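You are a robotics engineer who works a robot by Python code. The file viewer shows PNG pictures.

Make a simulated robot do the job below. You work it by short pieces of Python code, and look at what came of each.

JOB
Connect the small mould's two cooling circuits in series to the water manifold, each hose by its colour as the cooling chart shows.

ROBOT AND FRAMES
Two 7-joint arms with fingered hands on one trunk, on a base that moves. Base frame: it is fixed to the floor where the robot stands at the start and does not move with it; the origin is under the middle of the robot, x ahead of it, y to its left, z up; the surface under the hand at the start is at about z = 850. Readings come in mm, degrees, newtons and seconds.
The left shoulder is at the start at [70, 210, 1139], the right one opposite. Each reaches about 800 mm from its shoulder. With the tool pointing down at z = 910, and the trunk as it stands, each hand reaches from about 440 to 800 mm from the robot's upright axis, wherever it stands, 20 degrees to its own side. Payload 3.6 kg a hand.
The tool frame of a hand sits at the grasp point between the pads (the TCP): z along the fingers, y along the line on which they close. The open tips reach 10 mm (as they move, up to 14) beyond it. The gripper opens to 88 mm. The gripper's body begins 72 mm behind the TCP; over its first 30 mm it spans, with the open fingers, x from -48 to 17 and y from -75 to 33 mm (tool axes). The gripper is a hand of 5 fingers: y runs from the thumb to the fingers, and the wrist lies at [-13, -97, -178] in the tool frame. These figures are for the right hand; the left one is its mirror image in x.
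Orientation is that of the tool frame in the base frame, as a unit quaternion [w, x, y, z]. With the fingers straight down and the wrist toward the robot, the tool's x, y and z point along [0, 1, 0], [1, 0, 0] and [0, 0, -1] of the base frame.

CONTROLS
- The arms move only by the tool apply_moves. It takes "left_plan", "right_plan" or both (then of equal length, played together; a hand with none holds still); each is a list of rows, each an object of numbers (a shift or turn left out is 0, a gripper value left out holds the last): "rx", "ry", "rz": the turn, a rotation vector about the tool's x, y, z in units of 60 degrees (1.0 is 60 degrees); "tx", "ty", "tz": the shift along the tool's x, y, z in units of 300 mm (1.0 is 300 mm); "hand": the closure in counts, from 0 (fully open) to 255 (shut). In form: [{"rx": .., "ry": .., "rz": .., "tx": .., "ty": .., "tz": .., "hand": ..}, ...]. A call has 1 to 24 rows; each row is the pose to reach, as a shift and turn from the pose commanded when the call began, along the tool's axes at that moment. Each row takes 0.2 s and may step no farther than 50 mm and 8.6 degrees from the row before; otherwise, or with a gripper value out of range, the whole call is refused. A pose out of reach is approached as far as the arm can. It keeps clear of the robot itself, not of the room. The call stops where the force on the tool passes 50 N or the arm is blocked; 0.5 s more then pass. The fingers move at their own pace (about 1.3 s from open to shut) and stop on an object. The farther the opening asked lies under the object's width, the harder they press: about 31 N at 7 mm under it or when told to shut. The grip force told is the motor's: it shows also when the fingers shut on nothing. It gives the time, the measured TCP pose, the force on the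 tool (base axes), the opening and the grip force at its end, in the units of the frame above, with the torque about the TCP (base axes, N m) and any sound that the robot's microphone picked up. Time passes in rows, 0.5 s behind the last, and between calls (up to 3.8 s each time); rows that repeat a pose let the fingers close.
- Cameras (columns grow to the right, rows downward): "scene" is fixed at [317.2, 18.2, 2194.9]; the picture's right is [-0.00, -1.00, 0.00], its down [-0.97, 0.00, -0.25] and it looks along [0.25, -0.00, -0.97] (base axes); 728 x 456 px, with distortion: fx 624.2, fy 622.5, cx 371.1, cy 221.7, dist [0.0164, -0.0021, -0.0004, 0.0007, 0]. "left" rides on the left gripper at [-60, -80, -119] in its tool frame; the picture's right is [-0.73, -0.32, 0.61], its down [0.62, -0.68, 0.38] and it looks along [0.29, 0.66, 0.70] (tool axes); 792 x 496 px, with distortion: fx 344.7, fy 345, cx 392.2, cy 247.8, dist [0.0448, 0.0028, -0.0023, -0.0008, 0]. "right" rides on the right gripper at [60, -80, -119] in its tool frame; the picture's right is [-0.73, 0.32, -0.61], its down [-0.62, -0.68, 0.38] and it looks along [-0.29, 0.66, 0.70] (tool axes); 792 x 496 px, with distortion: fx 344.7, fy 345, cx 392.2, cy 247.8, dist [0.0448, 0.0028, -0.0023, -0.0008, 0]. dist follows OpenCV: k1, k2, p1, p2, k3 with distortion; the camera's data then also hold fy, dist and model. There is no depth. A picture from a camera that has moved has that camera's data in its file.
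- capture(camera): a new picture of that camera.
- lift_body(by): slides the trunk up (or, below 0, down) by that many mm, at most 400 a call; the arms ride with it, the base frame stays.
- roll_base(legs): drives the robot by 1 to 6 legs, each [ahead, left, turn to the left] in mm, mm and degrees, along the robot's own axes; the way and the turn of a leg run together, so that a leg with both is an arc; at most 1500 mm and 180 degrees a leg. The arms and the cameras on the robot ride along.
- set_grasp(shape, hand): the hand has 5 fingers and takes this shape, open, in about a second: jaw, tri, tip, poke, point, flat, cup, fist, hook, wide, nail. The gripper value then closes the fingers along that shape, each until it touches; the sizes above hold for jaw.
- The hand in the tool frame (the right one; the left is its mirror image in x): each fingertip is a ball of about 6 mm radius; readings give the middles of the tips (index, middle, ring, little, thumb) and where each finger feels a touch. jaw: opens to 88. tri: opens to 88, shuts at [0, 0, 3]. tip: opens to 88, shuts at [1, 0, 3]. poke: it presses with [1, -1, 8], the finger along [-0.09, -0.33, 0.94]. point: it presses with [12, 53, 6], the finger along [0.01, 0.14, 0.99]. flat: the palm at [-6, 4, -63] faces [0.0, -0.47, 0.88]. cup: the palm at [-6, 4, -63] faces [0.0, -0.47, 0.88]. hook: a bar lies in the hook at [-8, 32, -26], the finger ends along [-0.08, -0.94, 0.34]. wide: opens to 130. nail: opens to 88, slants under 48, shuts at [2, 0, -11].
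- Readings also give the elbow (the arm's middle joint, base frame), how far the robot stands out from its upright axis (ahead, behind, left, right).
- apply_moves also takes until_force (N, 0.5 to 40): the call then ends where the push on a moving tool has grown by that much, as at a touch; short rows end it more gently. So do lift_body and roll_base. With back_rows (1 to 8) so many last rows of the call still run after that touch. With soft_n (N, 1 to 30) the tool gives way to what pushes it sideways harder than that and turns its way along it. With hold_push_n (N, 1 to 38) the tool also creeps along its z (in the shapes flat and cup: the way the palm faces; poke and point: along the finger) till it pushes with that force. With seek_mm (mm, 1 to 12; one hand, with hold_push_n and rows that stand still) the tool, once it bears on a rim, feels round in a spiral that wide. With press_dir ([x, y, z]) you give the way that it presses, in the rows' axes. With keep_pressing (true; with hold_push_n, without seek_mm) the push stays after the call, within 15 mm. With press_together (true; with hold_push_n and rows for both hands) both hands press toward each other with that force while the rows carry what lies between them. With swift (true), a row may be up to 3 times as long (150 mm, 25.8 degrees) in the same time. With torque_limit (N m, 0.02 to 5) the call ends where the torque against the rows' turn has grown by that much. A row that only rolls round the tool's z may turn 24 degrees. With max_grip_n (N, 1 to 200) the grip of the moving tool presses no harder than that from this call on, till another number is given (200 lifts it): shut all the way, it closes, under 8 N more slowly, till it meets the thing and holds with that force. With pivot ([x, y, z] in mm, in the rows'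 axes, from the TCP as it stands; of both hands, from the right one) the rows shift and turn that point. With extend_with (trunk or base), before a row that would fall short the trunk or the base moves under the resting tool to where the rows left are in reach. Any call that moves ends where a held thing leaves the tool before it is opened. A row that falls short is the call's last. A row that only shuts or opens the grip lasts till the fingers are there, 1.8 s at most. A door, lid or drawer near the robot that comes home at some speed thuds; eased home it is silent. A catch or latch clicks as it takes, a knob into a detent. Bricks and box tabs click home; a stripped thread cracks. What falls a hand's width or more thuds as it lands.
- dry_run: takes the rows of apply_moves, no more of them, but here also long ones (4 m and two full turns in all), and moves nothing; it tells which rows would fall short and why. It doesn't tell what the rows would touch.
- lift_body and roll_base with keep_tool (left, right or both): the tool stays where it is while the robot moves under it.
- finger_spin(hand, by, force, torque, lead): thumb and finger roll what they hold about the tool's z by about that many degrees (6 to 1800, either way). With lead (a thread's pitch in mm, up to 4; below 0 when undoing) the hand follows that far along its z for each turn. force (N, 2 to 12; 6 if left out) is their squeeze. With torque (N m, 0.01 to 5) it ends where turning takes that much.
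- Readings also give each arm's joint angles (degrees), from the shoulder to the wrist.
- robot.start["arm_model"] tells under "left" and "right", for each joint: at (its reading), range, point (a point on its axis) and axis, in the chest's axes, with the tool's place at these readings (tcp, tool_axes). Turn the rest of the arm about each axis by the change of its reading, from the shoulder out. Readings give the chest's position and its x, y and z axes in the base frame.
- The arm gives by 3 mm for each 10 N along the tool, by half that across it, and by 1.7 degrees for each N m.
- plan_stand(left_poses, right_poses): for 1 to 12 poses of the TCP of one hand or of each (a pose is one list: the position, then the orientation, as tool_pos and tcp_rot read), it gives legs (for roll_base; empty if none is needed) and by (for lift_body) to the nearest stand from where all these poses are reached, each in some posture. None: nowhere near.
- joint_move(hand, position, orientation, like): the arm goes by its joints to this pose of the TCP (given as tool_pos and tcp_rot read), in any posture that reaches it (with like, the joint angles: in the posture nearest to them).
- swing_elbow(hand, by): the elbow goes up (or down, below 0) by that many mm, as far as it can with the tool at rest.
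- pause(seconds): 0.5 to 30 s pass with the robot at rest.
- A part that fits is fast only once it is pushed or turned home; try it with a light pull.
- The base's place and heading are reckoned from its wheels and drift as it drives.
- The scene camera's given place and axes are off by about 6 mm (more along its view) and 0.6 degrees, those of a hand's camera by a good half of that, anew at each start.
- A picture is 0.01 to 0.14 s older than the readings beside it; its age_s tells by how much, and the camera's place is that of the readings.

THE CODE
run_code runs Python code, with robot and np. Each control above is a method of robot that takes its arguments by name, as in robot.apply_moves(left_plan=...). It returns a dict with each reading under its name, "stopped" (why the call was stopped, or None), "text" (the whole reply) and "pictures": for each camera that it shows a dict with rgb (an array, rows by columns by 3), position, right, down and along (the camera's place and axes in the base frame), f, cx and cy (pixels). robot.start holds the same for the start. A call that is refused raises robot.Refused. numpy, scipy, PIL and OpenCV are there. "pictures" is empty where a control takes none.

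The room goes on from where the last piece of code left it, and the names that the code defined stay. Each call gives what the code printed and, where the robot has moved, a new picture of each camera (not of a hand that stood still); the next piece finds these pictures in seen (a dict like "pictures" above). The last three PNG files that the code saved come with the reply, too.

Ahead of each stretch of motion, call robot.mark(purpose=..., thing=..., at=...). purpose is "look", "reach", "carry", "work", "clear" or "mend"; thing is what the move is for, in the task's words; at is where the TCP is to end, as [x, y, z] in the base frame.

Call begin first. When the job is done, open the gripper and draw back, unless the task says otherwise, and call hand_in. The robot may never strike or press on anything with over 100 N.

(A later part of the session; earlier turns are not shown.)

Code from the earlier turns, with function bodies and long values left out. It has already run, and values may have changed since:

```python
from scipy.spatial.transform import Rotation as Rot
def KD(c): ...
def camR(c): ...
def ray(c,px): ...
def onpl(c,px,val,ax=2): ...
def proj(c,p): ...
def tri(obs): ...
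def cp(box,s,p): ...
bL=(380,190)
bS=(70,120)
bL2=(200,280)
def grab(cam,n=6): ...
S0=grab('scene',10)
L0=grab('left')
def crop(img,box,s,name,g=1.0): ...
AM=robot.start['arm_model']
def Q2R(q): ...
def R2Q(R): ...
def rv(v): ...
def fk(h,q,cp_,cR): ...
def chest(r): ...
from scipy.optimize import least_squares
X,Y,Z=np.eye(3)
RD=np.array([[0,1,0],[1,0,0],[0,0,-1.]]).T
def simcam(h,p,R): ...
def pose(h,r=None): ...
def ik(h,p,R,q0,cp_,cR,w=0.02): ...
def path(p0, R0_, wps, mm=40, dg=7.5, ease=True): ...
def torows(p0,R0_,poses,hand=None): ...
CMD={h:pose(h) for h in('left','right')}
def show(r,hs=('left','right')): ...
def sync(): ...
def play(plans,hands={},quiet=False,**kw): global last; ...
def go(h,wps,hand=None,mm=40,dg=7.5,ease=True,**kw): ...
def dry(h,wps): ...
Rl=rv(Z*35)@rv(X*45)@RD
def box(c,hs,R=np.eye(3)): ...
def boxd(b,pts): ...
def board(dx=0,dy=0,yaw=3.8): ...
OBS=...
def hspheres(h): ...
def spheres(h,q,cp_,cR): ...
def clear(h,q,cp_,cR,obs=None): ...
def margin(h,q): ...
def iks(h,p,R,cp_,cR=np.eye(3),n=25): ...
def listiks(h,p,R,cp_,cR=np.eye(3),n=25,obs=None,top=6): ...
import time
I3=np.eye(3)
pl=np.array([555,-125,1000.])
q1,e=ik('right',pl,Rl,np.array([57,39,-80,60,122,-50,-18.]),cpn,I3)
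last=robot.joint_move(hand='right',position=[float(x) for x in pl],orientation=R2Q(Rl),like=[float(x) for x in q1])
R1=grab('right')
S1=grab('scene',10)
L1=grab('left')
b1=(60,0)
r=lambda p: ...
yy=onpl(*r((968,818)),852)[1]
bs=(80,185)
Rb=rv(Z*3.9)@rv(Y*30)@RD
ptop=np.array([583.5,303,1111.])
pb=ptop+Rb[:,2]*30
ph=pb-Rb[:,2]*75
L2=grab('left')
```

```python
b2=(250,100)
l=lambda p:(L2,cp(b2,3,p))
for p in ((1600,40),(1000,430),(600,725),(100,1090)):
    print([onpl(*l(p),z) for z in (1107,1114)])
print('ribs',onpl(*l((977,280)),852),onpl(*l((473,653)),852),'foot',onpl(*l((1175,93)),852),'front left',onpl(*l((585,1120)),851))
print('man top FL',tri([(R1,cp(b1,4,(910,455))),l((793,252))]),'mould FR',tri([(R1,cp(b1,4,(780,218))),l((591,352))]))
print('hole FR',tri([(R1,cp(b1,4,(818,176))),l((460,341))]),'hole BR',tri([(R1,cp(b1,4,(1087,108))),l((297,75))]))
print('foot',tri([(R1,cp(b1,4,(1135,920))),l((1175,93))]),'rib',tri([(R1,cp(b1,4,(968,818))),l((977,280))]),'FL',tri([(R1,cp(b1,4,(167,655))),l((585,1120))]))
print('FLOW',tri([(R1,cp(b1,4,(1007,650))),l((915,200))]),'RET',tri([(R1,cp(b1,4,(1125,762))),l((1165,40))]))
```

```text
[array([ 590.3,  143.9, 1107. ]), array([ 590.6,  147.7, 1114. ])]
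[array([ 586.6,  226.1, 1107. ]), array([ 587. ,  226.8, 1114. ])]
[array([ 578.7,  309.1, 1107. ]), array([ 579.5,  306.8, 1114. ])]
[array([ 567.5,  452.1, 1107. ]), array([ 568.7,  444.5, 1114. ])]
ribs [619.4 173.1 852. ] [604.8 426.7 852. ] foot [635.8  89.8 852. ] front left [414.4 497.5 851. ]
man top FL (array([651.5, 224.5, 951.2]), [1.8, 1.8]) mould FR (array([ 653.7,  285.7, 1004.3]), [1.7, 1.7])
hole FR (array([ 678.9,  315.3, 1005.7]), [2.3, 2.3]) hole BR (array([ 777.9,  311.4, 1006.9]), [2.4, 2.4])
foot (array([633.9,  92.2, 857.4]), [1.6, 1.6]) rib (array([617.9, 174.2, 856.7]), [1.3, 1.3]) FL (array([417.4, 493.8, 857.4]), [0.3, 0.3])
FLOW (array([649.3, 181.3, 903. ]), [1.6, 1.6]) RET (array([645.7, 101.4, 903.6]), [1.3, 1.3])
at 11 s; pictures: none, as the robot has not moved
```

```python
ptop=np.array([580.,302,1113.]);pb=ptop+Rb[:,2]*32
go('left',[(pb,Rb)],hand=110,mm=25)
play({'left':[(pb,Rb)]*3},{'left':255},max_grip_n=25)
print(last['text'])
```

```text
t 12.4 stopped: None base [0.2, 2.5, 0.1] chest [4.1, 0.5, 1367.2]
  left [562.8, 301.9, 1085.5] F [0.4, 0.1, 0.2] T [0.01, -0.04, 0.01] w 48.6 g 0.0 q [101.3, 43.9, -124.9, 75.1, 102.0, -60.3, 31.1] el [305.7, 406.7, 1397.3]
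  | left joints allow a turn about the tool's z of: [60.0, -60.0]
t 15.3 stopped: None base [0.2, 2.5, 0.1] chest [4.3, 0.6, 1367.2]
  left [562.7, 302.1, 1085.2] F [-0.4, -0.1, 0.8] T [-0.11, -0.02, -0.09] w 0.3 g 24.8 q [101.3, 44.0, -124.8, 75.1, 102.1, -60.2, 30.8] el [305.7, 406.7, 1397.3]
  | left_mean force: [0.07, 0.13, 0.01]
  | left_touch: [[-5.7, -1.7, 3.1], [10.8, -1.0, 3.0], [22.5, -2.0, 0.7], [35.8, -2.5, -9.5], [0.3, -3.1, 1.9]]
  | right_mean force: [0.03, 0.05, -0.01]
  | left joints allow a turn about the tool's z of: [60.0, -60.0]
time: 15.3
left_tool_pos: [562.7, 302.1, 1085.2]
left_tcp_rot: [-0.175, 0.661, 0.705, -0.19]
left_contact_force: [-0.4, -0.1, 0.8]
left_mean force: [0.07, 0.13, 0.01]
left_wrist_torque: [-0.11, -0.02, -0.09]
left_width: 0.3
left_grip_force: 24.8
left_shape: jaw
left_fingertips: [[-5.0, 2.5, 2.9], [10.6, 1.8, 2.8], [23.2, 2.0, 1.5], [36.1, 1.7, -10.5], [-0.1, -7.3, 2.5]]
left_touch: [[-5.7, -1.7, 3.1], [10.8, -1.0, 3.0], [22.5, -2.0, 0.7], [35.8, -2.5, -9.5], [0.3, -3.1, 1.9]]
left_joint angles: [101.3, 44.0, -124.8, 75.1, 102.1, -60.2, 30.8]
left_elbow: [305.7, 406.7, 1397.3]
right_tool_pos: [554.4, -124.0, 1000.2]
right_tcp_rot: [-0.339, 0.43, 0.818, 0.176]
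right_contact_force: [-0.5, -0.7, -0.4]
right_mean force: [0.03, 0.05, -0.01]
right_wrist_torque: [0.0, 0.02, 0.02]
right_width: 88.0
right_grip_force: 0.1
right_shape: jaw
right_fingertips: [[4.9, 49.1, 1.6], [-9.2, 50.7, 3.0], [-22.9, 50.1, -0.2], [-35.4, 47.9, -16.1], [0.5, -50.2, 2.2]]
right_joint angles: [53.2, 36.7, -71.0, 60.7, 126.0, -51.5, -26.8]
right_elbow: [285.2, -369.8, 1220.3]
left joints allow a turn about the tool's z of: [60.0, -60.0]
trunk travel left (down, up): [-905.0, 35.0]
robot x, y, heading: [0.2, 2.5, 0.1]
stands out: [630.0, 267.0, 481.0, 441.0]
chest position: [4.3, 0.6, 1367.2]
chest axes: [[1.0, 0.0, -0.0035], [0.0, 1.0, -0.0004], [0.0035, 0.0004, 1.0]]
at 15 s; pictures: scene, left
```

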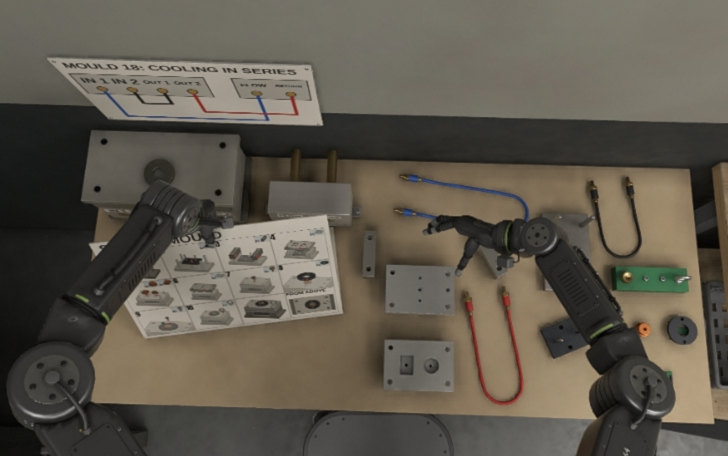

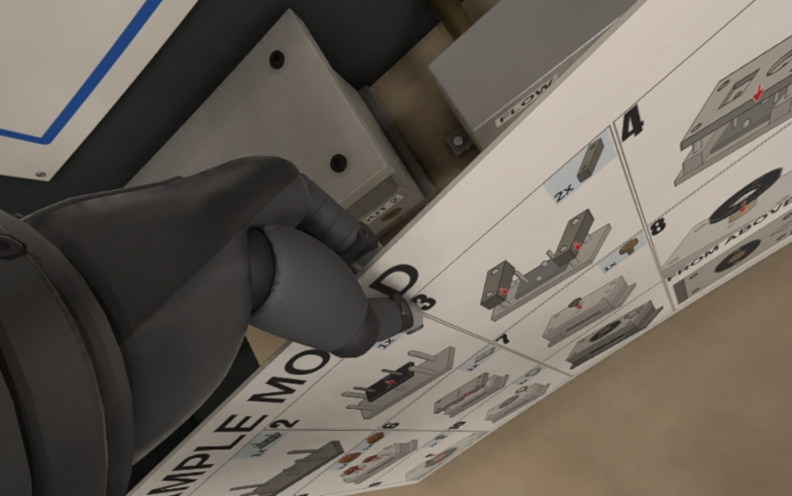

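```python
robot.mark(purpose='carry',thing='card stand that blocks the ports',at=[400,310,1086])
go('left',[(pb+np.array([-6,0,12]),Rb),(pb+np.array([-50,2,14]),Rb)],mm=14,max_grip_n=200)
L3=grab('left',3);R3=grab('right',3);S3=grab('scene',3)
print(last['left_touch'],last['left_fingertips'])
crop(R3['rgb'],(0,0,460,400),3,'a.png',.7)
```

```text
t 17.0 stopped: None base [0.2, 2.5, 0.1] chest [5.1, 0.9, 1370.5]
  left [513.5, 306.5, 1101.0] F [-0.7, 1.3, -2.6] T [-0.07, -0.11, 0.02] w 0.3 g 31.2 q [104.8, 53.6, -123.4, 91.2, 94.0, -62.8, 39.2] el [270.9, 442.2, 1407.3]
  | left_touch: [[-5.5, 0.0, 4.3], [8.3, -2.2, 3.8], [22.1, -3.4, 0.4], -, [-1.2, -4.9, 1.5]]
  | left joints allow a turn about the tool's z of: [70.0, -60.0]
[[-5.5, 0.0, 4.3], [8.3, -2.2, 3.8], [22.1, -3.4, 0.4], None, [-1.2, -4.9, 1.5]] [[-5.3, 3.2, 4.1], [8.8, 1.7, 2.1], [22.0, 0.0, 0.5], [35.0, -0.4, -10.7], [-1.5, -6.2, 1.8]]
at 17 s; pictures: scene, left, a.png
```

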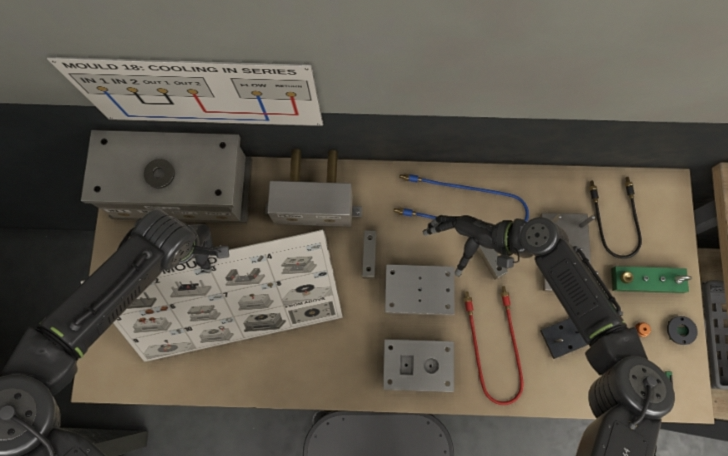

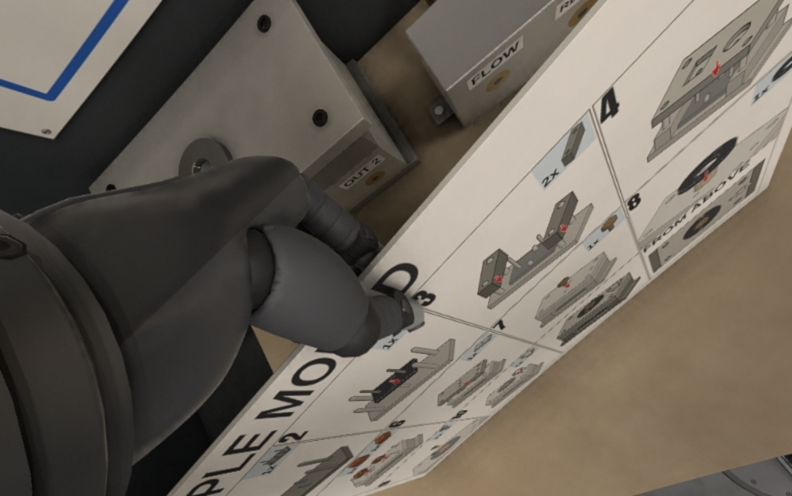

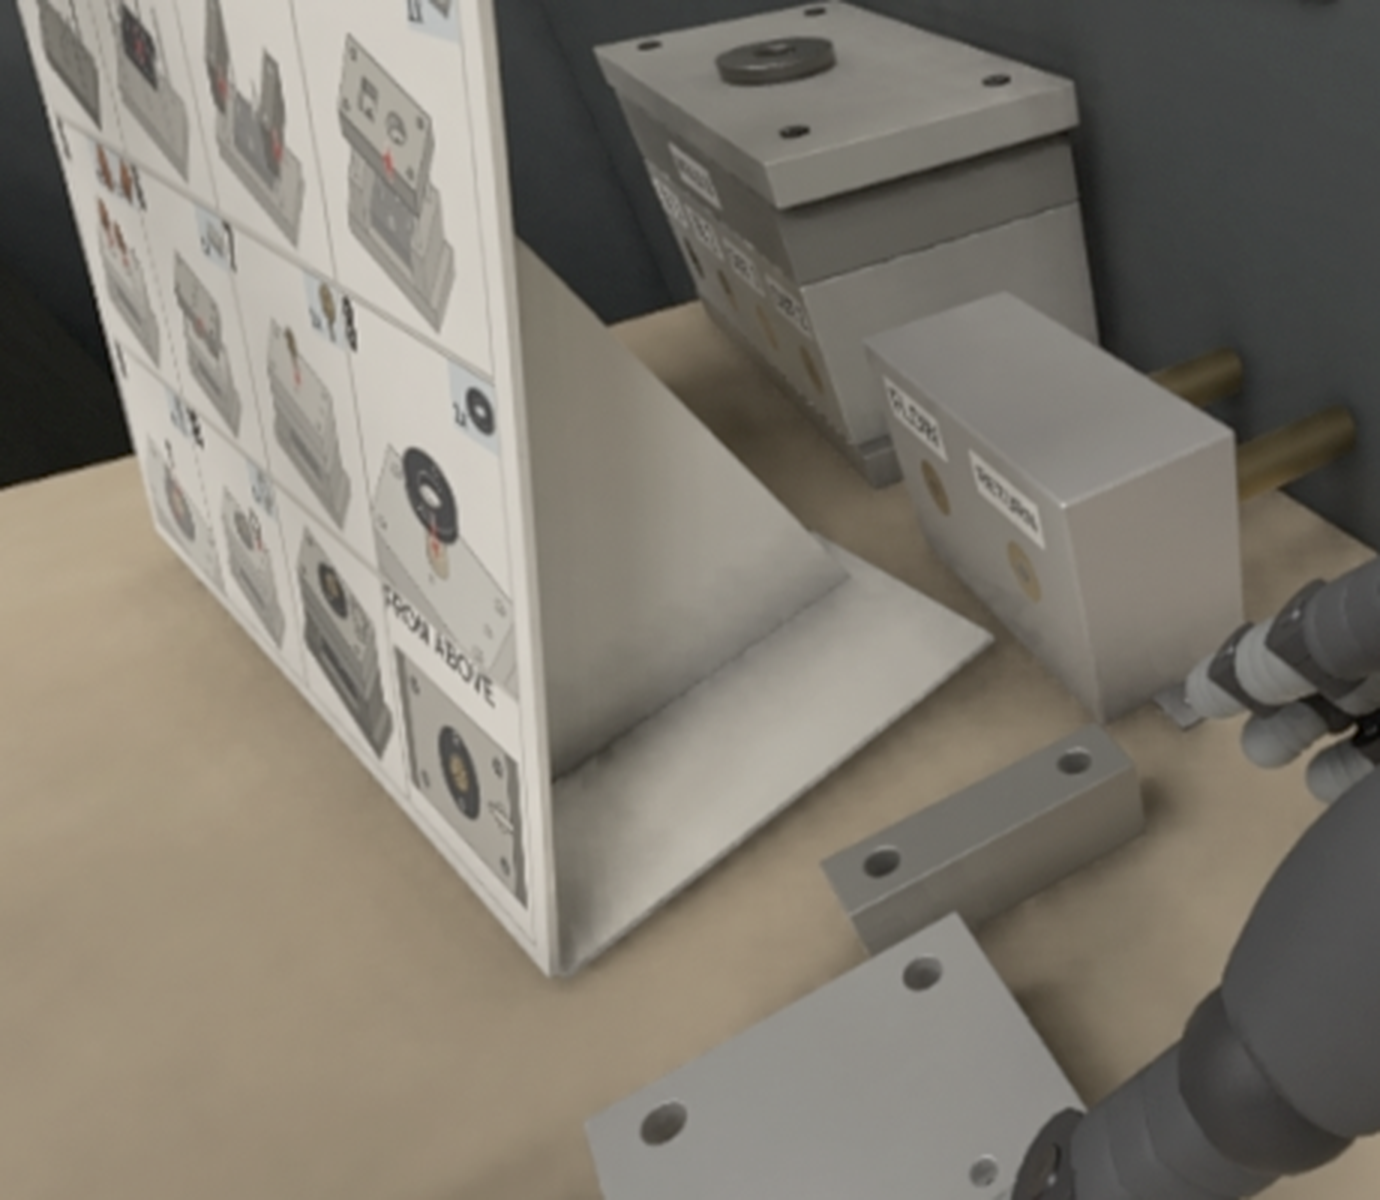

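```python
SM=dict(FR=(0,-211,0),FL=(0,211,0),TR=(148.5,-211,258),TL=(148.5,211,258),BR=(190,-211,2),BL=(190,211,2),ribR=(182,-127,2),ribL=(182,127,2))
def fitstand(obs,x0):
    def f(x):
        R=rv(x[3:]);return np.concatenate([proj(c,x[:3]+R@np.array(SM[k]))-np.array(px) for k,c,px in obs])
    s=least_squares(f,np.array(x0,float));R=rv(s.x[3:])
    print('org',s.x[:3],'ypr',Rot.from_matrix(R).as_euler('ZYX',degrees=True),'res',np.abs(s.fun).max().round(1))
    print({k:(s.x[:3]+R@np.array(v)).round(0).tolist() for k,v in SM.items() if 'rib' not in k});return s.x[:3],R
st0=fitstand([('FR',R1,cp(b1,4,(485,1293))),('FL',R1,cp(b1,4,(167,655))),('BR',R1,cp(b1,4,(1135,920))),('ribR',R1,cp(b1,4,(968,818))),
 ('FL',L2,cp(b2,3,(585,1120))),('BR',L2,cp(b2,3,(1175,93))),('ribR',L2,cp(b2,3,(977,280))),('ribL',L2,cp(b2,3,(473,653))),
 ('TL',S0,cp(bS,4,(80,466))),('TR',S0,cp(bS,4,(1034,402))),('FL',S0,cp(bS,4,(287,850))),('FR',S0,cp(bS,4,(1080,794)))],[430,295,852,0,0,4])
st=fitstand([('FR',R3,cp((0,0),3,(553,975))),('FL',R3,cp((0,0),3,(157,530))),('BR',R3,cp((0,0),3,(993,635))),('ribR',R3,cp((0,0),3,(849,575))),
 ('FL',S3,(145.5,362)),('FR',S3,(342,317)),('TR',S3,(322.5,229.5))],[410,295,852,0,-8,12])
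last=robot.capture(camera='scene') and last
```

```text
org [430.4 289.7 856.2] ypr [ 3.8  1.3 -0.9] res 2.9
{'FR': [445.0, 79.0, 859.0], 'FL': [416.0, 500.0, 853.0], 'TR': [598.0, 93.0, 1114.0], 'TL': [570.0, 514.0, 1108.0], 'BR': [634.0, 92.0, 857.0], 'BL': [606.0, 513.0, 851.0]}
org [400.5 283.3 859.1] ypr [12.4 -3.2  0.7] res 2.2
{'FR': [446.0, 77.0, 857.0], 'FL': [355.0, 489.0, 862.0], 'TR': [577.0, 103.0, 1123.0], 'TL': [486.0, 515.0, 1127.0], 'BR': [631.0, 118.0, 869.0], 'BL': [540.0, 530.0, 874.0]}
at 17 s; pictures: none, as the robot has not moved
```

```python
p,R=CMD['left']
go('left',[(p+np.array([-12,2,18]),rv(Z*-4)@R),(p+np.array([-50,10,24]),rv(Z*-12)@R)],mm=14,dg=3)
print(last['left_touch'])
last=robot.set_grasp(shape='tip',hand='right');print(last['right_fingertips'],last['right_width'])
L4=grab('left',3);R4=grab('right',3);S4=grab('scene',3)
crop(R4['rgb'],(0,0,460,400),3,'a.png',.7);crop(S4['rgb'],(60,190,520,420),3,'b.png',.6)
```

```text
t 18.5 stopped: None base [0.2, 2.5, 0.1] chest [4.7, 1.3, 1370.5]
  left [464.8, 314.2, 1123.8] F [-0.1, 0.2, -2.7] T [0.01, -0.11, -0.03] w 0.3 g 30.8 q [109.3, 63.1, -122.6, 103.6, 91.5, -67.0, 30.4] el [227.3, 472.9, 1406.8]
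  | left_touch: [[-5.8, -0.1, 4.1], [8.8, -2.1, 2.9], [23.0, -4.1, -0.6], -, [-1.7, -3.0, 2.1]]
  | left joints allow a turn about the tool's z of: [70.0, -60.0]
[[-5.8, -0.1, 4.1], [8.8, -2.1, 2.9], [23.0, -4.1, -0.6], None, [-1.7, -3.0, 2.1]]
[[0.6, 48.4, 1.8], [-6.7, -2.7, -38.1], [-21.0, -6.3, -41.2], [-30.7, -7.8, -46.3], [0.5, -50.2, 2.2]] 87.2
at 19 s; pictures: scene, left, a.png, b.png
```

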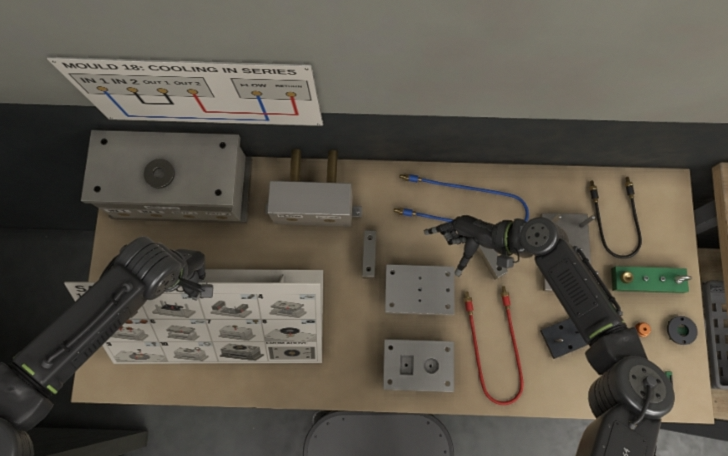

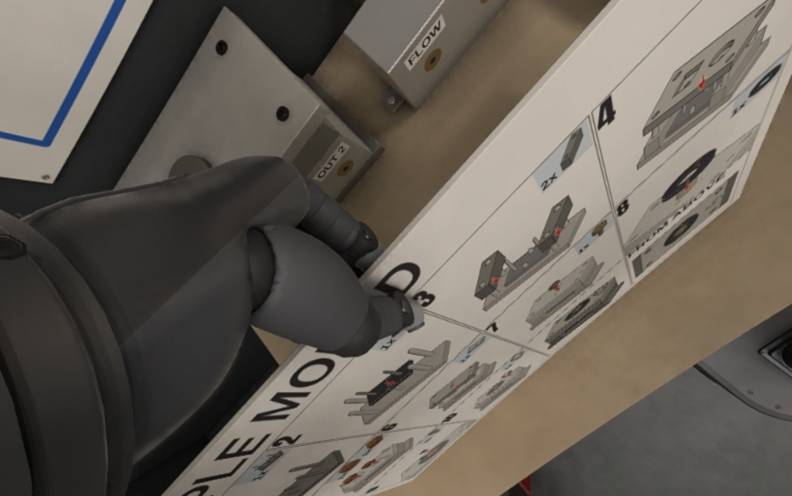

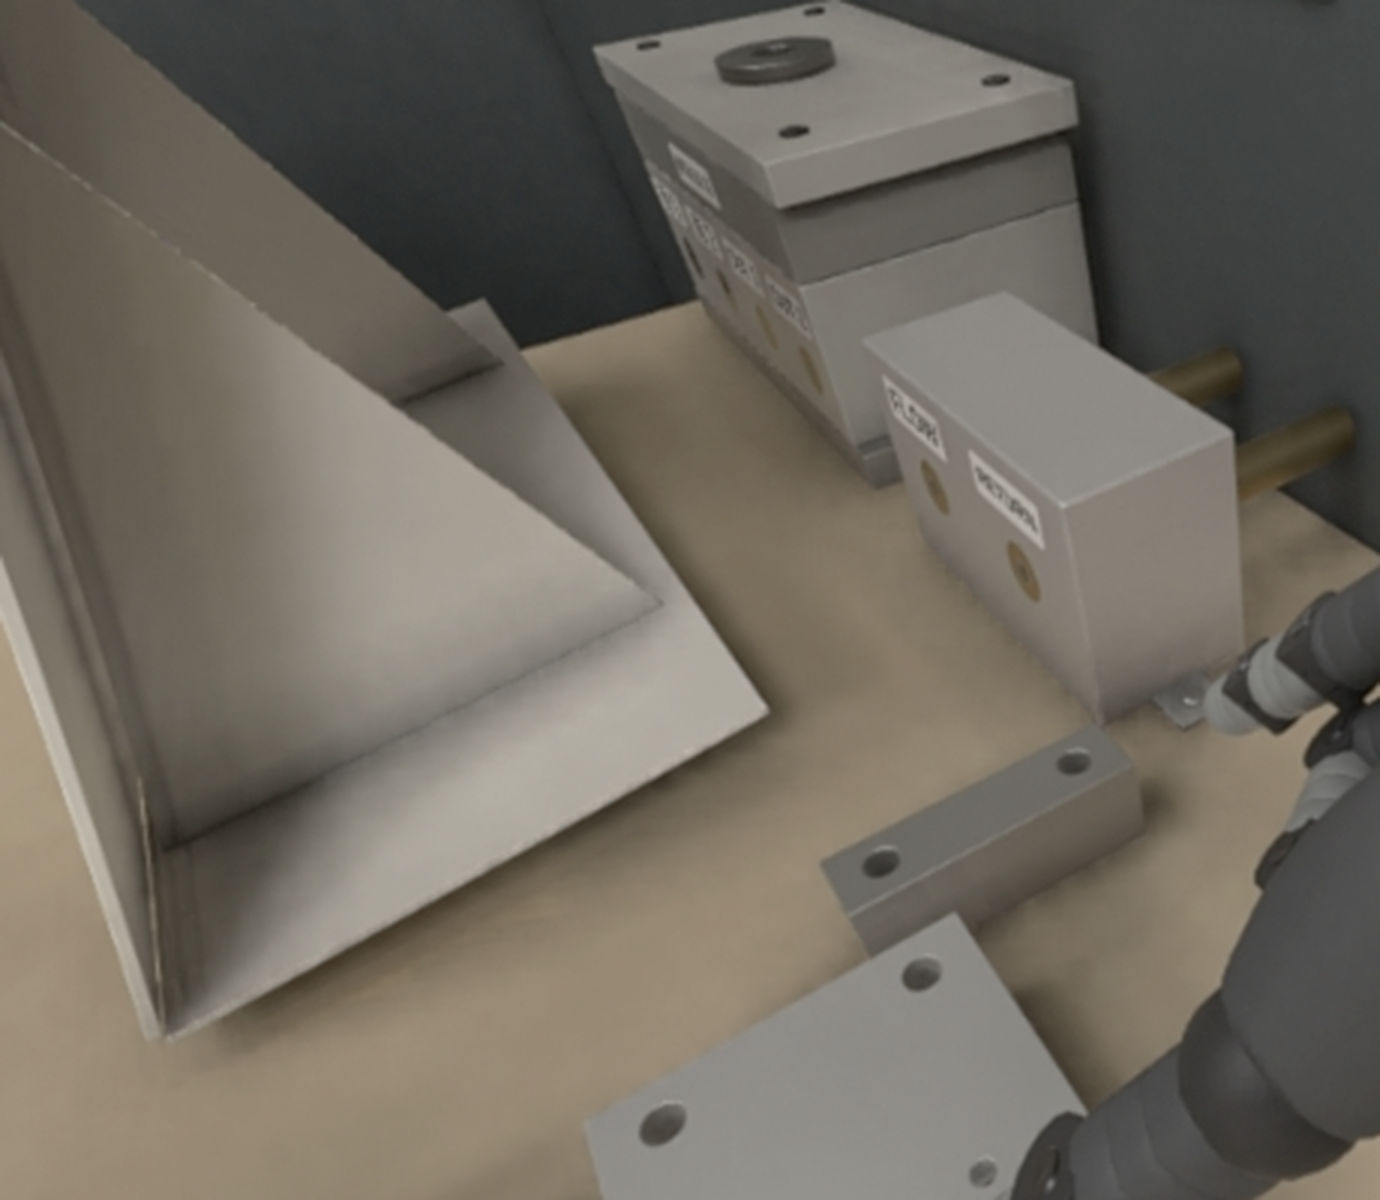

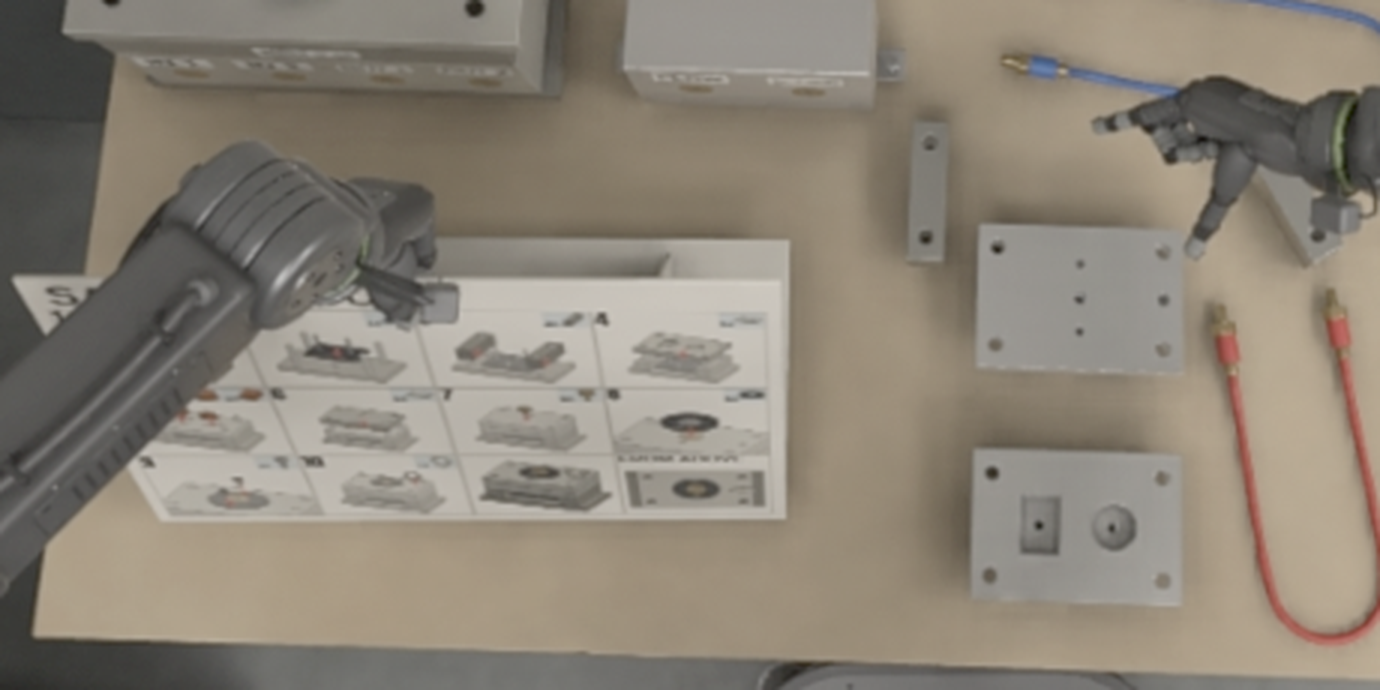

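```python
o=(0,0);b4=(60,190)
st=fitstand([('FR',R4,cp(o,3,(150,1037))),('BR',R4,cp(o,3,(768,712))),('BL',R4,cp(o,3,(486,298))),('ribR',R4,cp(o,3,(662,603))),('ribL',R4,cp(o,3,(503,364))),
 ('FL',S4,cp(b4,3,(162,521))),('FR',S4,cp(b4,3,(786,518))),('TR',S4,cp(b4,3,(781,280))),('TL',S4,cp(b4,3,(12,275))),('BR',S4,cp(b4,3,(790,241))),('FR',L4,(739,200))],[360,330,860,0,-8,0])
def gripR(h,a,t,roll=0):
    # a: horizontal direction of the coupling's tip; t: lean of the fingers toward the tip; roll>0 brings the wrist over the coupling
    a=np.array(a,float);a/=np.linalg.norm(a);up=Z-a*(a@Z);up/=np.linalg.norm(up);t=np.radians(t)
    z=np.sin(t)*a-np.cos(t)*up;xi=np.cos(t)*a+np.sin(t)*up
    x=xi if h=='right' else -xi
    R=np.array([x,np.cross(z,x),z]).T
    return rv(a*(roll if h=='right' else -roll))@R
NA=rv(Z*-1.9)@X
print(gripR('right',NA,25,30)@np.array([-13,-97,-178]))
PORT=dict(IN1=(662,542,903),IN2=(660,472,903),OUT1=(657,402,903),OUT2=(655,332,903),FLOW=(649,182,903),RET=(646,101,903))
OBS.update(mould=box((734,436,928),(76,150,77),rv(Z*-1.9)),mani=box((683,140,902),(35,86,50),rv(Z*-1.9)),wall=box((910,0,1200),(100,2000,1200),rv(Z*-1.9)))
def board2(x,y,yaw):
    R=rv(Z*yaw)@rv(Y*30);return box(np.array([x,y,854])+R@np.array([0,0,148.5]),(3,211,150),R)
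def family(h,p,R,cp_,obs=None,seeds=((50,35,-60),(70,40,-90),(90,40,-120))):
    out=[]
    for s in seeds:
        q,e=ik(h,np.array(p,float),R,np.array(list(s)+[70,110,-50,0.]),np.array(cp_,float),I3,0.01)
        if e<1.5:
            cl=clear(h,q,np.array(cp_,float),I3,obs);k=min(cl,key=lambda k:cl[k][0])
            out.append(f"{q.round(0).astype(int).tolist()} m{margin(h,q):.0f} "+str({k:v for k,v in cl.items() if v[0]<45 and k!='table'}))
    return out
OBS['board']=board2(280,330,-1.9)
for h,pn,by in (('right','FLOW',0),('right','FLOW',200),('right','RET',0),('left','OUT2',0),('left','OUT1',100),('left','IN1',200),('left','FLOW',0),('right','OUT2',250)):
    for roll in (0,30,60):
        p=np.array(PORT[pn])-NA*45
        print(h,pn,by,roll,family(h,p,gripR(h,NA,25,roll),(3,by,1370),seeds=((70,40,-90),)))
```

```text
org [351.6 327.3 882.5] ypr [-0.2 -4.2  3. ] res 3.9
{'FR': [352.0, 117.0, 871.0], 'FL': [351.0, 538.0, 894.0], 'TR': [481.0, 103.0, 1139.0], 'TL': [481.0, 524.0, 1161.0], 'BR': [541.0, 116.0, 887.0], 'BL': [541.0, 537.0, 909.0]}
[-86.8   9.  183.5]
right FLOW 0 0 []
right FLOW 0 30 []
right FLOW 0 60 []
right FLOW 200 0 []
right FLOW 200 30 ["[58, 3, -92, 50, 43, -65, 167] m5 {'board': (-11, 'fore')}"]
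right FLOW 200 60 ["[45, 15, -69, 58, 50, -46, 152] m20 {'board': (27, 'fore')}"]
right RET 0 0 []
right RET 0 30 []
right RET 0 60 ['[53, -4, -83, 39, 55, -40, 161] m11 {}']
left OUT2 0 0 ["[54, 32, -88, 60, 24, -70, 150] m11 {'mould': (43, 'cam'), 'board': (-31, 'fore')}"]
left OUT2 0 30 ["[54, 41, -82, 60, 54, -48, 134] m33 {'board': (-18, 'fore')}"]
left OUT2 0 60 ["[57, 38, -94, 35, 128, -41, 81] m33 {'mould': (33, 'cam'), 'board': (-20, 'fore')}"]
left OUT1 100 0 ["[55, 29, -90, 59, 25, -72, 152] m9 {'mould': (31, 'cam'), 'board': (-32, 'fore')}"]
left OUT1 100 30 ["[53, 39, -80, 62, 50, -51, 137] m30 {'board': (-19, 'fore')}"]
left OUT1 100 60 ["[60, 38, -100, 42, 127, -36, 88] m37 {'mould': (33, 'cam'), 'board': (-20, 'fore')}"]
left IN1 200 0 ["[55, 32, -89, 57, 25, -67, 149] m14 {'mould': (31, 'cam'), 'board': (-30, 'fore')}"]
left IN1 200 30 ["[56, 41, -85, 56, 58, -46, 131] m35 {'board': (-10, 'fore')}"]
left IN1 200 60 ["[56, 33, -88, 24, 127, -47, 75] m22 {'mould': (40, 'cam'), 'board': (24, 'fore')}"]
left FLOW 0 0 ["[59, 14, -98, 56, 29, -80, 160] m1 {'board': (-27, 'fore')}"]
left FLOW 0 30 ["[50, 29, -76, 67, 38, -63, 150] m18 {'board': (-22, 'fore')}"]
left FLOW 0 60 ["[78, 27, -140, 60, 153, -14, 97] m7 {'mould': (42, 'cam'), 'board': (0, 'fore')}"]
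right OUT2 250 0 []
right OUT2 250 30 []
right OUT2 250 60 ["[54, -2, -85, 39, 58, -39, 158] m14 {'mould': (42, 'cam'), 'board': (-31, 'fore')}"]
at 19 s; pictures: none, as the robot has not moved
```

```python
OBS['board']=board2(450,330,180-1.9)
print('red thing',[onpl(L4,(526,479),z) for z in(0,150,300)],'base corner',onpl(L4,(695,362),250),onpl(L4,(770,412),250))
print('left table',[onpl(S4,(147,431),z) for z in(0,200)],[onpl(S4,(70,428),z) for z in(750,850)])
crop(L4['rgb'],(480,290,792,496),4,'a.png',.5);crop(S4['rgb'],(0,380,480,456),3,'b.png',.4)
def best(h,p,R,cp_,cR=I3,seeds=((60,35,-80),(85,40,-120)),obs=None):
    b=None
    for s in seeds:
        q,e=ik(h,np.array(p,float),R,np.array(list(s)+[70,90,-50,90.]),np.array(cp_,float),cR,0.01)
        if e<1.0 and q[3]>25:
            cl=clear(h,q,np.array(cp_,float),cR,obs);c=cl['board'][0];m=margin(h,q)
            sc=min(m*3,c)
            if b is None or sc>b[0]: b=(sc,round(m),c,q)
    return b
t=time.time()
for h,pn,bys in (('right','FLOW',(100,200,300)),('right','RET',(0,100,200,300)),('right','OUT2',(200,300)),('left','FLOW',(-100,0,100,200)),('left','OUT2',(100,200,300)),('left','IN1',(100,200,300))):
    for by in bys:
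        s=''
        for cz in(1300,1390):
            for roll in (15,35,55):
                b=best(h,np.array(PORT[pn])-NA*16,gripR(h,NA,25,roll),(3,by,cz))
                s+=f' | z{cz} r{roll} '+('--------' if b is None else f'm{b[1]} c{b[2]}')
        print(h,pn,by,s)
print(time.time()-t)
```

```text
red thing [array([-94.2, 836.2,  -0. ]), array([-30.3, 767.8, 150. ]), array([ 33.5, 699.3, 300. ])] base corner [ -1.  210.7 250. ] [-148.6  193.7  250. ]
left table [array([160.7, 765.9,   0. ]), array([174.9, 697.8, 200. ])] [array([221.6, 679.3, 750. ]), array([228.2, 633.6, 850. ])]
right FLOW 100  | z1300 r15 -------- | z1300 r35 m8 c74 | z1300 r55 m9 c121 | z1390 r15 -------- | z1390 r35 -------- | z1390 r55 --------
right FLOW 200  | z1300 r15 m6 c69 | z1300 r35 m8 c86 | z1300 r55 m13 c110 | z1390 r15 -------- | z1390 r35 m16 c71 | z1390 r55 m25 c90
right FLOW 300  | z1300 r15 m2 c87 | z1300 r35 m13 c68 | z1300 r55 m22 c86 | z1390 r15 m14 c61 | z1390 r35 m17 c67 | z1390 r55 m31 c97
right RET 0  | z1300 r15 -------- | z1300 r35 -------- | z1300 r55 m8 c143 | z1390 r15 -------- | z1390 r35 -------- | z1390 r55 --------
right RET 100  | z1300 r15 m7 c95 | z1300 r35 m6 c144 | z1300 r55 m11 c143 | z1390 r15 -------- | z1390 r35 -------- | z1390 r55 m23 c143
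right RET 200  | z1300 r15 m1 c99 | z1300 r35 m11 c135 | z1300 r55 m19 c143 | z1390 r15 m13 c78 | z1390 r35 m15 c117 | z1390 r55 m30 c142
right RET 300  | z1300 r15 m4 c103 | z1300 r35 m18 c105 | z1300 r55 m33 c129 | z1390 r15 m15 c74 | z1390 r35 m24 c94 | z1390 r55 m37 c125
right OUT2 200  | z1300 r15 -------- | z1300 r35 -------- | z1300 r55 -------- | z1390 r15 -------- | z1390 r35 -------- | z1390 r55 --------
right OUT2 300  | z1300 r15 -------- | z1300 r35 m9 c29 | z1300 r55 m11 c19 | z1390 r15 -------- | z1390 r35 -------- | z1390 r55 --------
left FLOW -100  | z1300 r15 m14 c66 | z1300 r35 m28 c61 | z1300 r55 m38 c35 | z1390 r15 m25 c52 | z1390 r35 m28 c81 | z1390 r55 m28 c49
left FLOW 0  | z1300 r15 m7 c76 | z1300 r35 m14 c64 | z1300 r55 m33 c50 | z1390 r15 m17 c55 | z1390 r35 m19 c85 | z1390 r55 m39 c62
left FLOW 100  | z1300 r15 m4 c75 | z1300 r35 m6 c70 | z1300 r55 m18 c54 | z1390 r15 m17 c56 | z1390 r35 m20 c51 | z1390 r55 m34 c70
left FLOW 200  | z1300 r15 m8 c25 | z1300 r35 m11 c20 | z1300 r55 m9 c52 | z1390 r15 -------- | z1390 r35 -------- | z1390 r55 m20 c56
left OUT2 100  | z1300 r15 m11 c70 | z1300 r35 m22 c62 | z1300 r55 m36 c41 | z1390 r15 m22 c53 | z1390 r35 m28 c81 | z1390 r55 m33 c53
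left OUT2 200  | z1300 r15 m6 c76 | z1300 r35 m11 c66 | z1300 r55 m28 c51 | z1390 r15 m17 c57 | z1390 r35 m17 c83 | z1390 r55 m37 c64
left OUT2 300  | z1300 r15 m8 c63 | z1300 r35 m6 c69 | z1300 r55 m15 c53 | z1390 r15 -------- | z1390 r35 m19 c71 | z1390 r55 m28 c61
left IN1 100  | z1300 r15 m24 c51 | z1300 r35 m33 c31 | z1300 r55 -------- | z1390 r15 -------- | z1390 r35 -------- | z1390 r55 --------
left IN1 200  | z1300 r15 m23 c59 | z1300 r35 m29 c58 | z1300 r55 m37 c33 | z1390 r15 m22 c74 | z1390 r35 m27 c62 | z1390 r55 --------
left IN1 300  | z1300 r15 m13 c76 | z1300 r35 m25 c89 | z1300 r55 m37 c94 | z1390 r15 m24 c55 | z1390 r35 m28 c86 | z1390 r55 m25 c65
104.65297293663025
at 19 s; pictures: a.png, b.png
```

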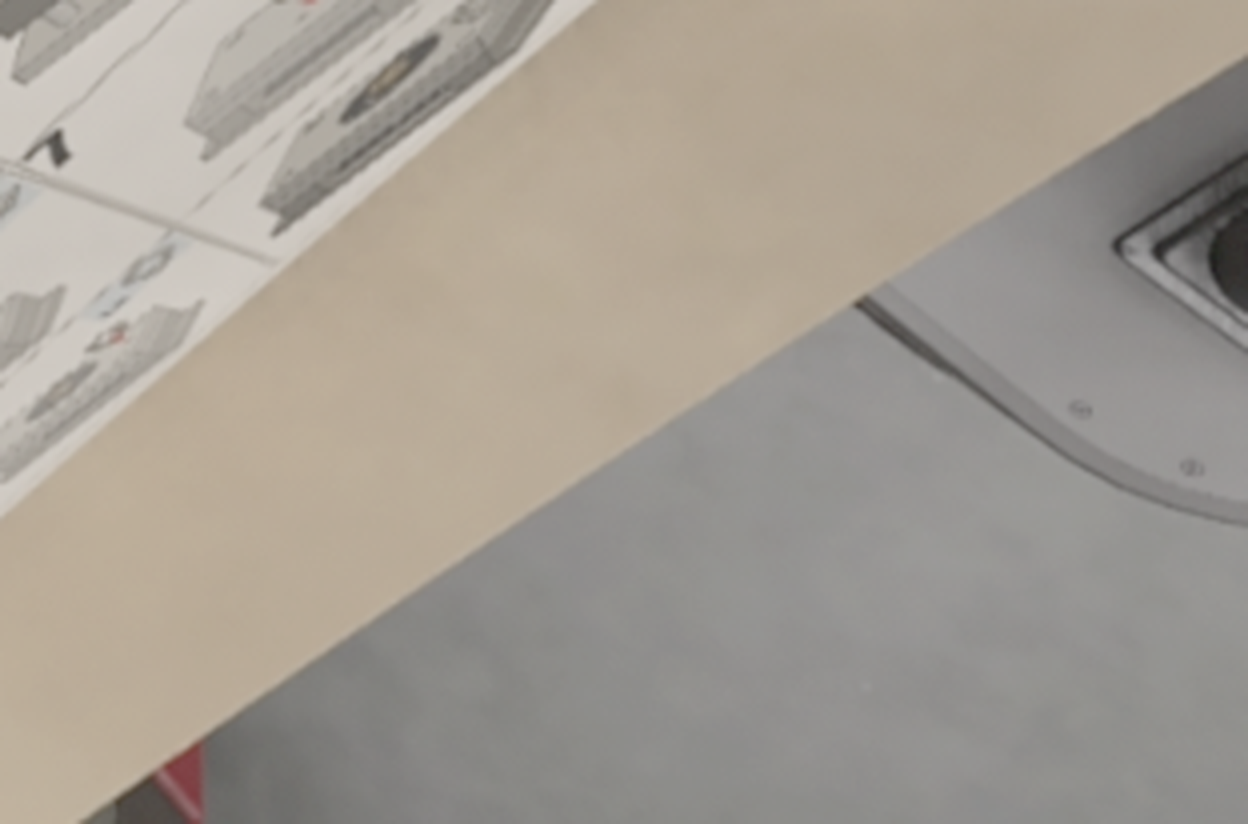

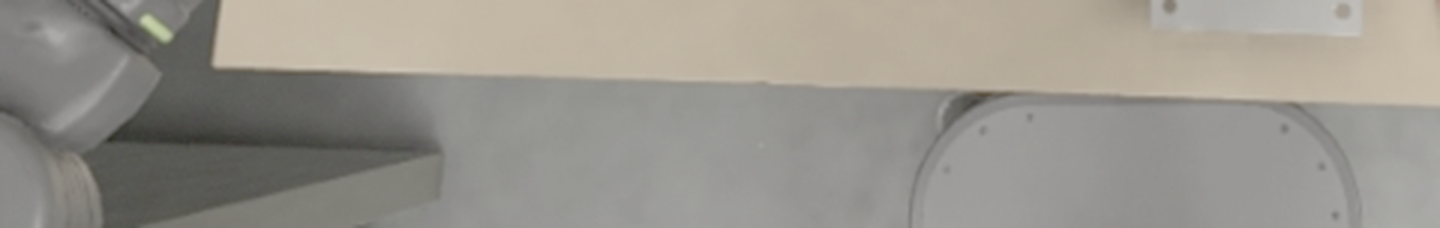

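```python
def rod(a,t):
    K=np.array([[0,-a[2],a[1]],[a[2],0,-a[0]],[-a[1],a[0],0]]);return np.eye(3)+np.sin(t)*K+(1-np.cos(t))*K@K
def cr(a,b): return np.array([a[1]*b[2]-a[2]*b[1],a[2]*b[0]-a[0]*b[2],a[0]*b[1]-a[1]*b[0]])
def ang(a,u,v):
    u=u-a*(a@u);v=v-a*(a@v);return np.arctan2(a@cr(u,v),u@v)
def dec3(M,a1,a2,a3):
    q=M@a3;d=a1@a2;al=(d*(a2@a3)-a1@q)/(d*d-1);be=(d*(a1@q)-a2@a3)/(d*d-1);c=cr(a1,a2)
    g2=(1-al*al-be*be-2*al*be*d)/(c@c)
    if g2<0: return []
    out=[]
    for g in(np.sqrt(g2),-np.sqrt(g2)):
        z=al*a1+be*a2+g*c;t2=ang(a2,a3,z);t1=ang(a1,z,q);M3=(rod(a1,t1)@rod(a2,t2)).T@M;u=cr(a3,a2)
        out.append(np.array([t1,t2,ang(a3,u,M3@u)]))
    return out
AR={}
for h in AM:
    m=AM[h];A=np.array(m['axis']);A/=np.linalg.norm(A,axis=1)[:,None];Pp=np.array(m['point']);q4=np.linspace(12,144,200)
    W=np.array([Pp[3]+rod(A[3],np.radians(x-m['at'][3]))@(Pp[5]-Pp[3])-Pp[1] for x in q4])
    T0=np.array(m['tool_axes']).T;u,s,vt=np.linalg.svd(T0);T0=u@vt
    AR[h]=dict(A=A,P=Pp,q4=q4,D=np.linalg.norm(W,axis=1),T0=T0,wt=T0.T@(Pp[5]-m['tcp']),at=np.array(m['at']),lo=np.array(m['range'])[:,0],hi=np.array(m['range'])[:,1])
def aik(h,p,R,cp_,cR=I3,sw=np.arange(0,360,10)):
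    a=AR[h];A=a['A'];Pp=a['P'];p=cR.T@(np.array(p)-cp_);R=cR.T@R;w=p+R@a['wt']-Pp[1];D=np.linalg.norm(w)
    k=a['D'].argmax()
    if D>a['D'][k] or D<a['D'][-1]: return []
    q4=np.interp(-D,-a['D'][k:],a['q4'][k:]);R4=rod(A[3],np.radians(q4-a['at'][3]));w0=Pp[3]+R4@(Pp[5]-Pp[3])-Pp[1]
    w0/=np.linalg.norm(w0);w/=D;c=cr(w0,w);Rm=rod(c/np.linalg.norm(c),np.arctan2(np.linalg.norm(c),w0@w));out=[]
    wrap=lambda x:(x+180)%360-180
    for s in sw:
        Rs=rod(w,np.radians(s))@Rm
        for t in dec3(Rs,*A[:3]):
            qa=wrap(a['at'][:3]+np.degrees(t))
            if (qa<a['lo'][:3]).any() or (qa>a['hi'][:3]).any(): continue
            for u in dec3((Rs@R4).T@R@a['T0'].T,*A[4:]):
                q=np.r_[qa,q4,wrap(a['at'][4:]+np.degrees(u))]
                if (q>=a['lo']).all() and (q<=a['hi']).all(): out.append(q)
    return out
def basech(bx,by,hd,cz): return np.array([bx+3,by,cz],float),rv(Z*hd)
def summ(h,p,R,ch,key='board',fam=True,obs=None,ign=('table',)):
    L=[q for q in aik(h,p,R,*ch) if (not fam) or (q[2]<0 and q[0]>0)];b=None
    for q in L:
        cl=clear(h,q,*ch,obs);c=min(v[0] for k,v in cl.items() if k==key);m=margin(h,q);sc=min(m*3,c)
        if b is None or sc>b[0]:b=(sc,m,c,q)
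    return b
fm=lambda b:'--------' if b is None else f'm{b[1]:.0f} c{b[2]}'
t=time.time()
for sy in (330,480):
  OBS['board']=board2(445,sy,180-1.9);print('stand y',sy)
  for bp in((560,0),(560,100),(560,220)):
    for hd in(-90,-45):
        s=''
        for by in(0,100,200):
            for cz in(1320,1395): s+=f' | y{by} z{cz} '+fm(summ('left',(*bp,858),gripR('left',rv(Z*hd)@X,25),basech(0,by,0,cz)))
        print(bp,hd,s)
print(time.time()-t)
```

```text
stand y 330
(560, 0) -90  | y0 z1320 m15 c50 | y0 z1395 m13 c43 | y100 z1320 m16 c42 | y100 z1395 m6 c20 | y200 z1320 m0 c-8 | y200 z1395 --------
(560, 0) -45  | y0 z1320 m12 c45 | y0 z1395 m9 c32 | y100 z1320 m5 c15 | y100 z1395 -------- | y200 z1320 -------- | y200 z1395 --------
(560, 100) -90  | y0 z1320 m17 c37 | y0 z1395 m25 c28 | y100 z1320 m15 c47 | y100 z1395 m13 c41 | y200 z1320 m16 c39 | y200 z1395 m6 c17
(560, 100) -45  | y0 z1320 m11 c25 | y0 z1395 m8 c25 | y100 z1320 m12 c25 | y100 z1395 m9 c25 | y200 z1320 m5 c12 | y200 z1395 --------
(560, 220) -90  | y0 z1320 m13 c26 | y0 z1395 m16 c32 | y100 z1320 m17 c31 | y100 z1395 m13 c36 | y200 z1320 m15 c43 | y200 z1395 m14 c39
(560, 220) -45  | y0 z1320 m8 c17 | y0 z1395 m9 c17 | y100 z1320 m12 c17 | y100 z1395 m7 c17 | y200 z1320 m11 c17 | y200 z1395 m11 c17
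stand y 480
(560, 0) -90  | y0 z1320 m24 c58 | y0 z1395 m23 c61 | y100 z1320 m16 c51 | y100 z1395 m13 c39 | y200 z1320 m0 c2 | y200 z1395 --------
(560, 0) -45  | y0 z1320 m15 c75 | y0 z1395 m22 c69 | y100 z1320 m10 c30 | y100 z1395 -------- | y200 z1320 -------- | y200 z1395 --------
(560, 100) -90  | y0 z1320 m17 c41 | y0 z1395 m25 c31 | y100 z1320 m15 c52 | y100 z1395 m13 c44 | y200 z1320 m16 c43 | y200 z1395 m6 c21
(560, 100) -45  | y0 z1320 m21 c81 | y0 z1395 m22 c62 | y100 z1320 m15 c40 | y100 z1395 m13 c41 | y200 z1320 m5 c20 | y200 z1395 --------
(560, 220) -90  | y0 z1320 m13 c29 | y0 z1395 m16 c35 | y100 z1320 m17 c35 | y100 z1395 m13 c39 | y200 z1320 m15 c47 | y200 z1395 m14 c43
(560, 220) -45  | y0 z1320 m8 c34 | y0 z1395 m9 c27 | y100 z1320 m12 c31 | y100 z1395 m7 c35 | y200 z1320 m12 c41 | y200 z1395 m11 c26
3.245488166809082
at 19 s; pictures: none, as the robot has not moved
```

```python
p,R=pose('left');so,sR=st
rel_p=R.T@(so-p);rel_R=R.T@sR
def hand_for(o_,yaw):
    Rh=rv(Z*yaw)@rel_R.T;return np.array(o_)-Rh@rel_p,Rh
Rlev=rel_R.T
pf,Rf=hand_for((445,450,872),178.1);print(pf,Rf[:,2],Rf@np.array([0,.6,.8]))
wps=[]
for k,(pp,yw) in enumerate([((420,350,1135),-8),((375,390,1135),-40),((360,405,1135),-80),((350,420,1135),-120),((340,435,1130),-155),(pf,-181.9)]):
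    wps.append((np.array(pp,float),rv(Z*yw)@Rlev))
PP=path(*CMD['left'],wps,mm=30,dg=7.5);print(len(PP))
cs=np.array([[pp+RR@(rel_p+rel_R@np.array(v)) for v in SM.values()] for pp,RR in PP]);print(cs.reshape(-1,3).min(0),cs.reshape(-1,3).max(0))
dry('left',wps)
q=np.array(last['left_joint angles']);ch=chest(last)
for pp,RR in wps:
    q,e=ik('left',pp,RR,q,*ch);print(q.round(0),round(e,1),fk('left',q,*ch)[0][3])
```

```text
[ 315.9  453.8 1104.5] [ 0.6 -0.  -0.8] [-0.   0.1 -1. ]
27
[119.3 109.1 872. ] [ 596.8  681.5 1162.1]
left hand would fall short: row 4, 5, 6 (row 4: joint 3, 6 at its end (1 is at the shoulder); short by 17.0 mm and 35.0 degrees; another posture of the arm reaches the last pose; with extend_with the robot looks for a place from which the rows are in reach)
left fingertips at the last pose, as now bent (base frame): [[316.0, 461.0, 1100.0], [314.0, 446.0, 1101.0], [311.0, 433.0, 1104.0], [304.0, 421.0, 1112.0], [322.0, 455.0, 1107.0]]
[ 112.   72. -122.  106.   96.  -73.   15.] 0.0 [ 188.5  496.4 1399. ]
[ 113.   81. -122.  112.   95.  -79.  -19.] 0.0 [ 143.2  512.  1383.6]
[ 133.   83. -142.  117.   95.  -80.  -57.] 0.0 [ 129.   514.6 1390.7]
[ 134.   84. -146.  120.   90.  -80.  -93.] 25.7 [ 123.5  515.8 1385.6]
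[  37.   99.  -50.  126.   88.  -80. -133.] 0.2 [  70.6  518.7 1403.7]
[  35.  108.  -59.  127.   85.  -68. -164.] 0.0 [  44.7  512.1 1436.2]
at 19 s; pictures: scene
```

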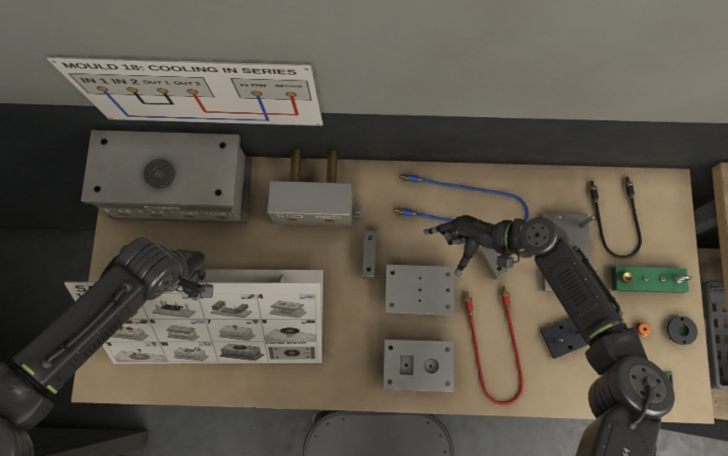

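```python
def mkw(yf,z=1118):
    pf,Rf=hand_for((445,yf,868),178.1)
    L=[((425,335,z+5),-8),((385,345+(yf-350)*.2,z),-40),((365,350+(yf-350)*.4,z),-80),((355,350+(yf-350)*.6,z),-120),((340,350+(yf-350)*.8,z),-155),(pf,-181.9)]
    return [(np.array(pp,float),rv(Z*yw)@Rlev) for pp,yw in L]
for yf in(380,450):
  for bx,by in((0,0),(-80,0),(-150,0),(0,120),(-80,120)):
    s=''
    for pp,RR in mkw(yf):
        L=[q for q in aik('left',pp,RR,*basech(bx,by,0,1400),sw=np.arange(0,360,3)) if q[2]<0 and q[1]<82 and q[4]>0]
        if L:
            q=max(L,key=lambda q:margin('left',q));s+=f' | m{margin("left",q):.0f} {q[[0,1,2,5,6]].round(0).astype(int).tolist()}'
        else: s+=' | ---'
    print(yf,bx,by,s)
```

```text
380 0 0  | m16 [111, 66, -131, -63, 17] | m14 [110, 73, -129, -67, -12] | m10 [113, 76, -132, -71, -48] | m7 [119, 79, -139, -74, -84] | --- | ---
380 -80 0  | m18 [103, 53, -125, -63, 7] | m17 [106, 58, -128, -64, -21] | m14 [109, 61, -130, -67, -56] | m12 [112, 65, -133, -69, -91] | m8 [118, 70, -139, -71, -123] | m6 [108, 81, -129, -75, -150]
380 -150 0  | m17 [99, 38, -129, -64, -7] | m17 [102, 45, -129, -64, -32] | m15 [105, 48, -131, -66, -66] | m13 [109, 52, -134, -67, -100] | m12 [110, 59, -133, -69, -130] | m12 [108, 67, -131, -69, -155]
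380 0 120  | m20 [108, 51, -127, -60, 39] | m18 [109, 55, -129, -60, 11] | m17 [108, 56, -129, -64, -24] | m14 [108, 57, -129, -67, -59] | m7 [106, 63, -127, -73, -90] | m1 [94, 73, -121, -78, -117]
380 -80 120  | m21 [104, 41, -126, -60, 26] | m20 [106, 45, -127, -60, -2] | m18 [106, 46, -127, -63, -37] | m16 [110, 47, -131, -63, -71] | m13 [112, 51, -134, -65, -101] | m13 [109, 59, -134, -67, -124]
450 0 0  | m16 [111, 66, -131, -63, 17] | m13 [109, 74, -128, -68, -15] | m8 [112, 79, -130, -73, -54] | --- | --- | ---
450 -80 0  | m18 [103, 53, -125, -63, 7] | m16 [106, 60, -127, -65, -23] | m13 [111, 63, -134, -67, -61] | m10 [115, 68, -137, -70, -99] | m7 [117, 77, -137, -74, -134] | ---
450 -150 0  | m17 [99, 38, -129, -64, -7] | m16 [101, 46, -128, -65, -34] | m14 [106, 49, -133, -66, -71] | m12 [107, 56, -131, -69, -107] | m11 [111, 63, -134, -70, -140] | m4 [106, 73, -128, -71, -168]
450 0 120  | m20 [108, 51, -127, -60, 39] | m18 [109, 57, -129, -61, 8] | m16 [110, 61, -130, -65, -30] | m12 [112, 65, -133, -69, -68] | m6 [119, 73, -141, -73, -103] | ---
450 -80 120  | m21 [104, 41, -126, -60, 26] | m20 [106, 47, -127, -60, -4] | m17 [107, 51, -128, -64, -41] | m14 [111, 54, -133, -65, -78] | m11 [111, 62, -132, -70, -111] | m9 [109, 73, -132, -72, -139]
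at 19 s; pictures: none, as the robot has not moved
```

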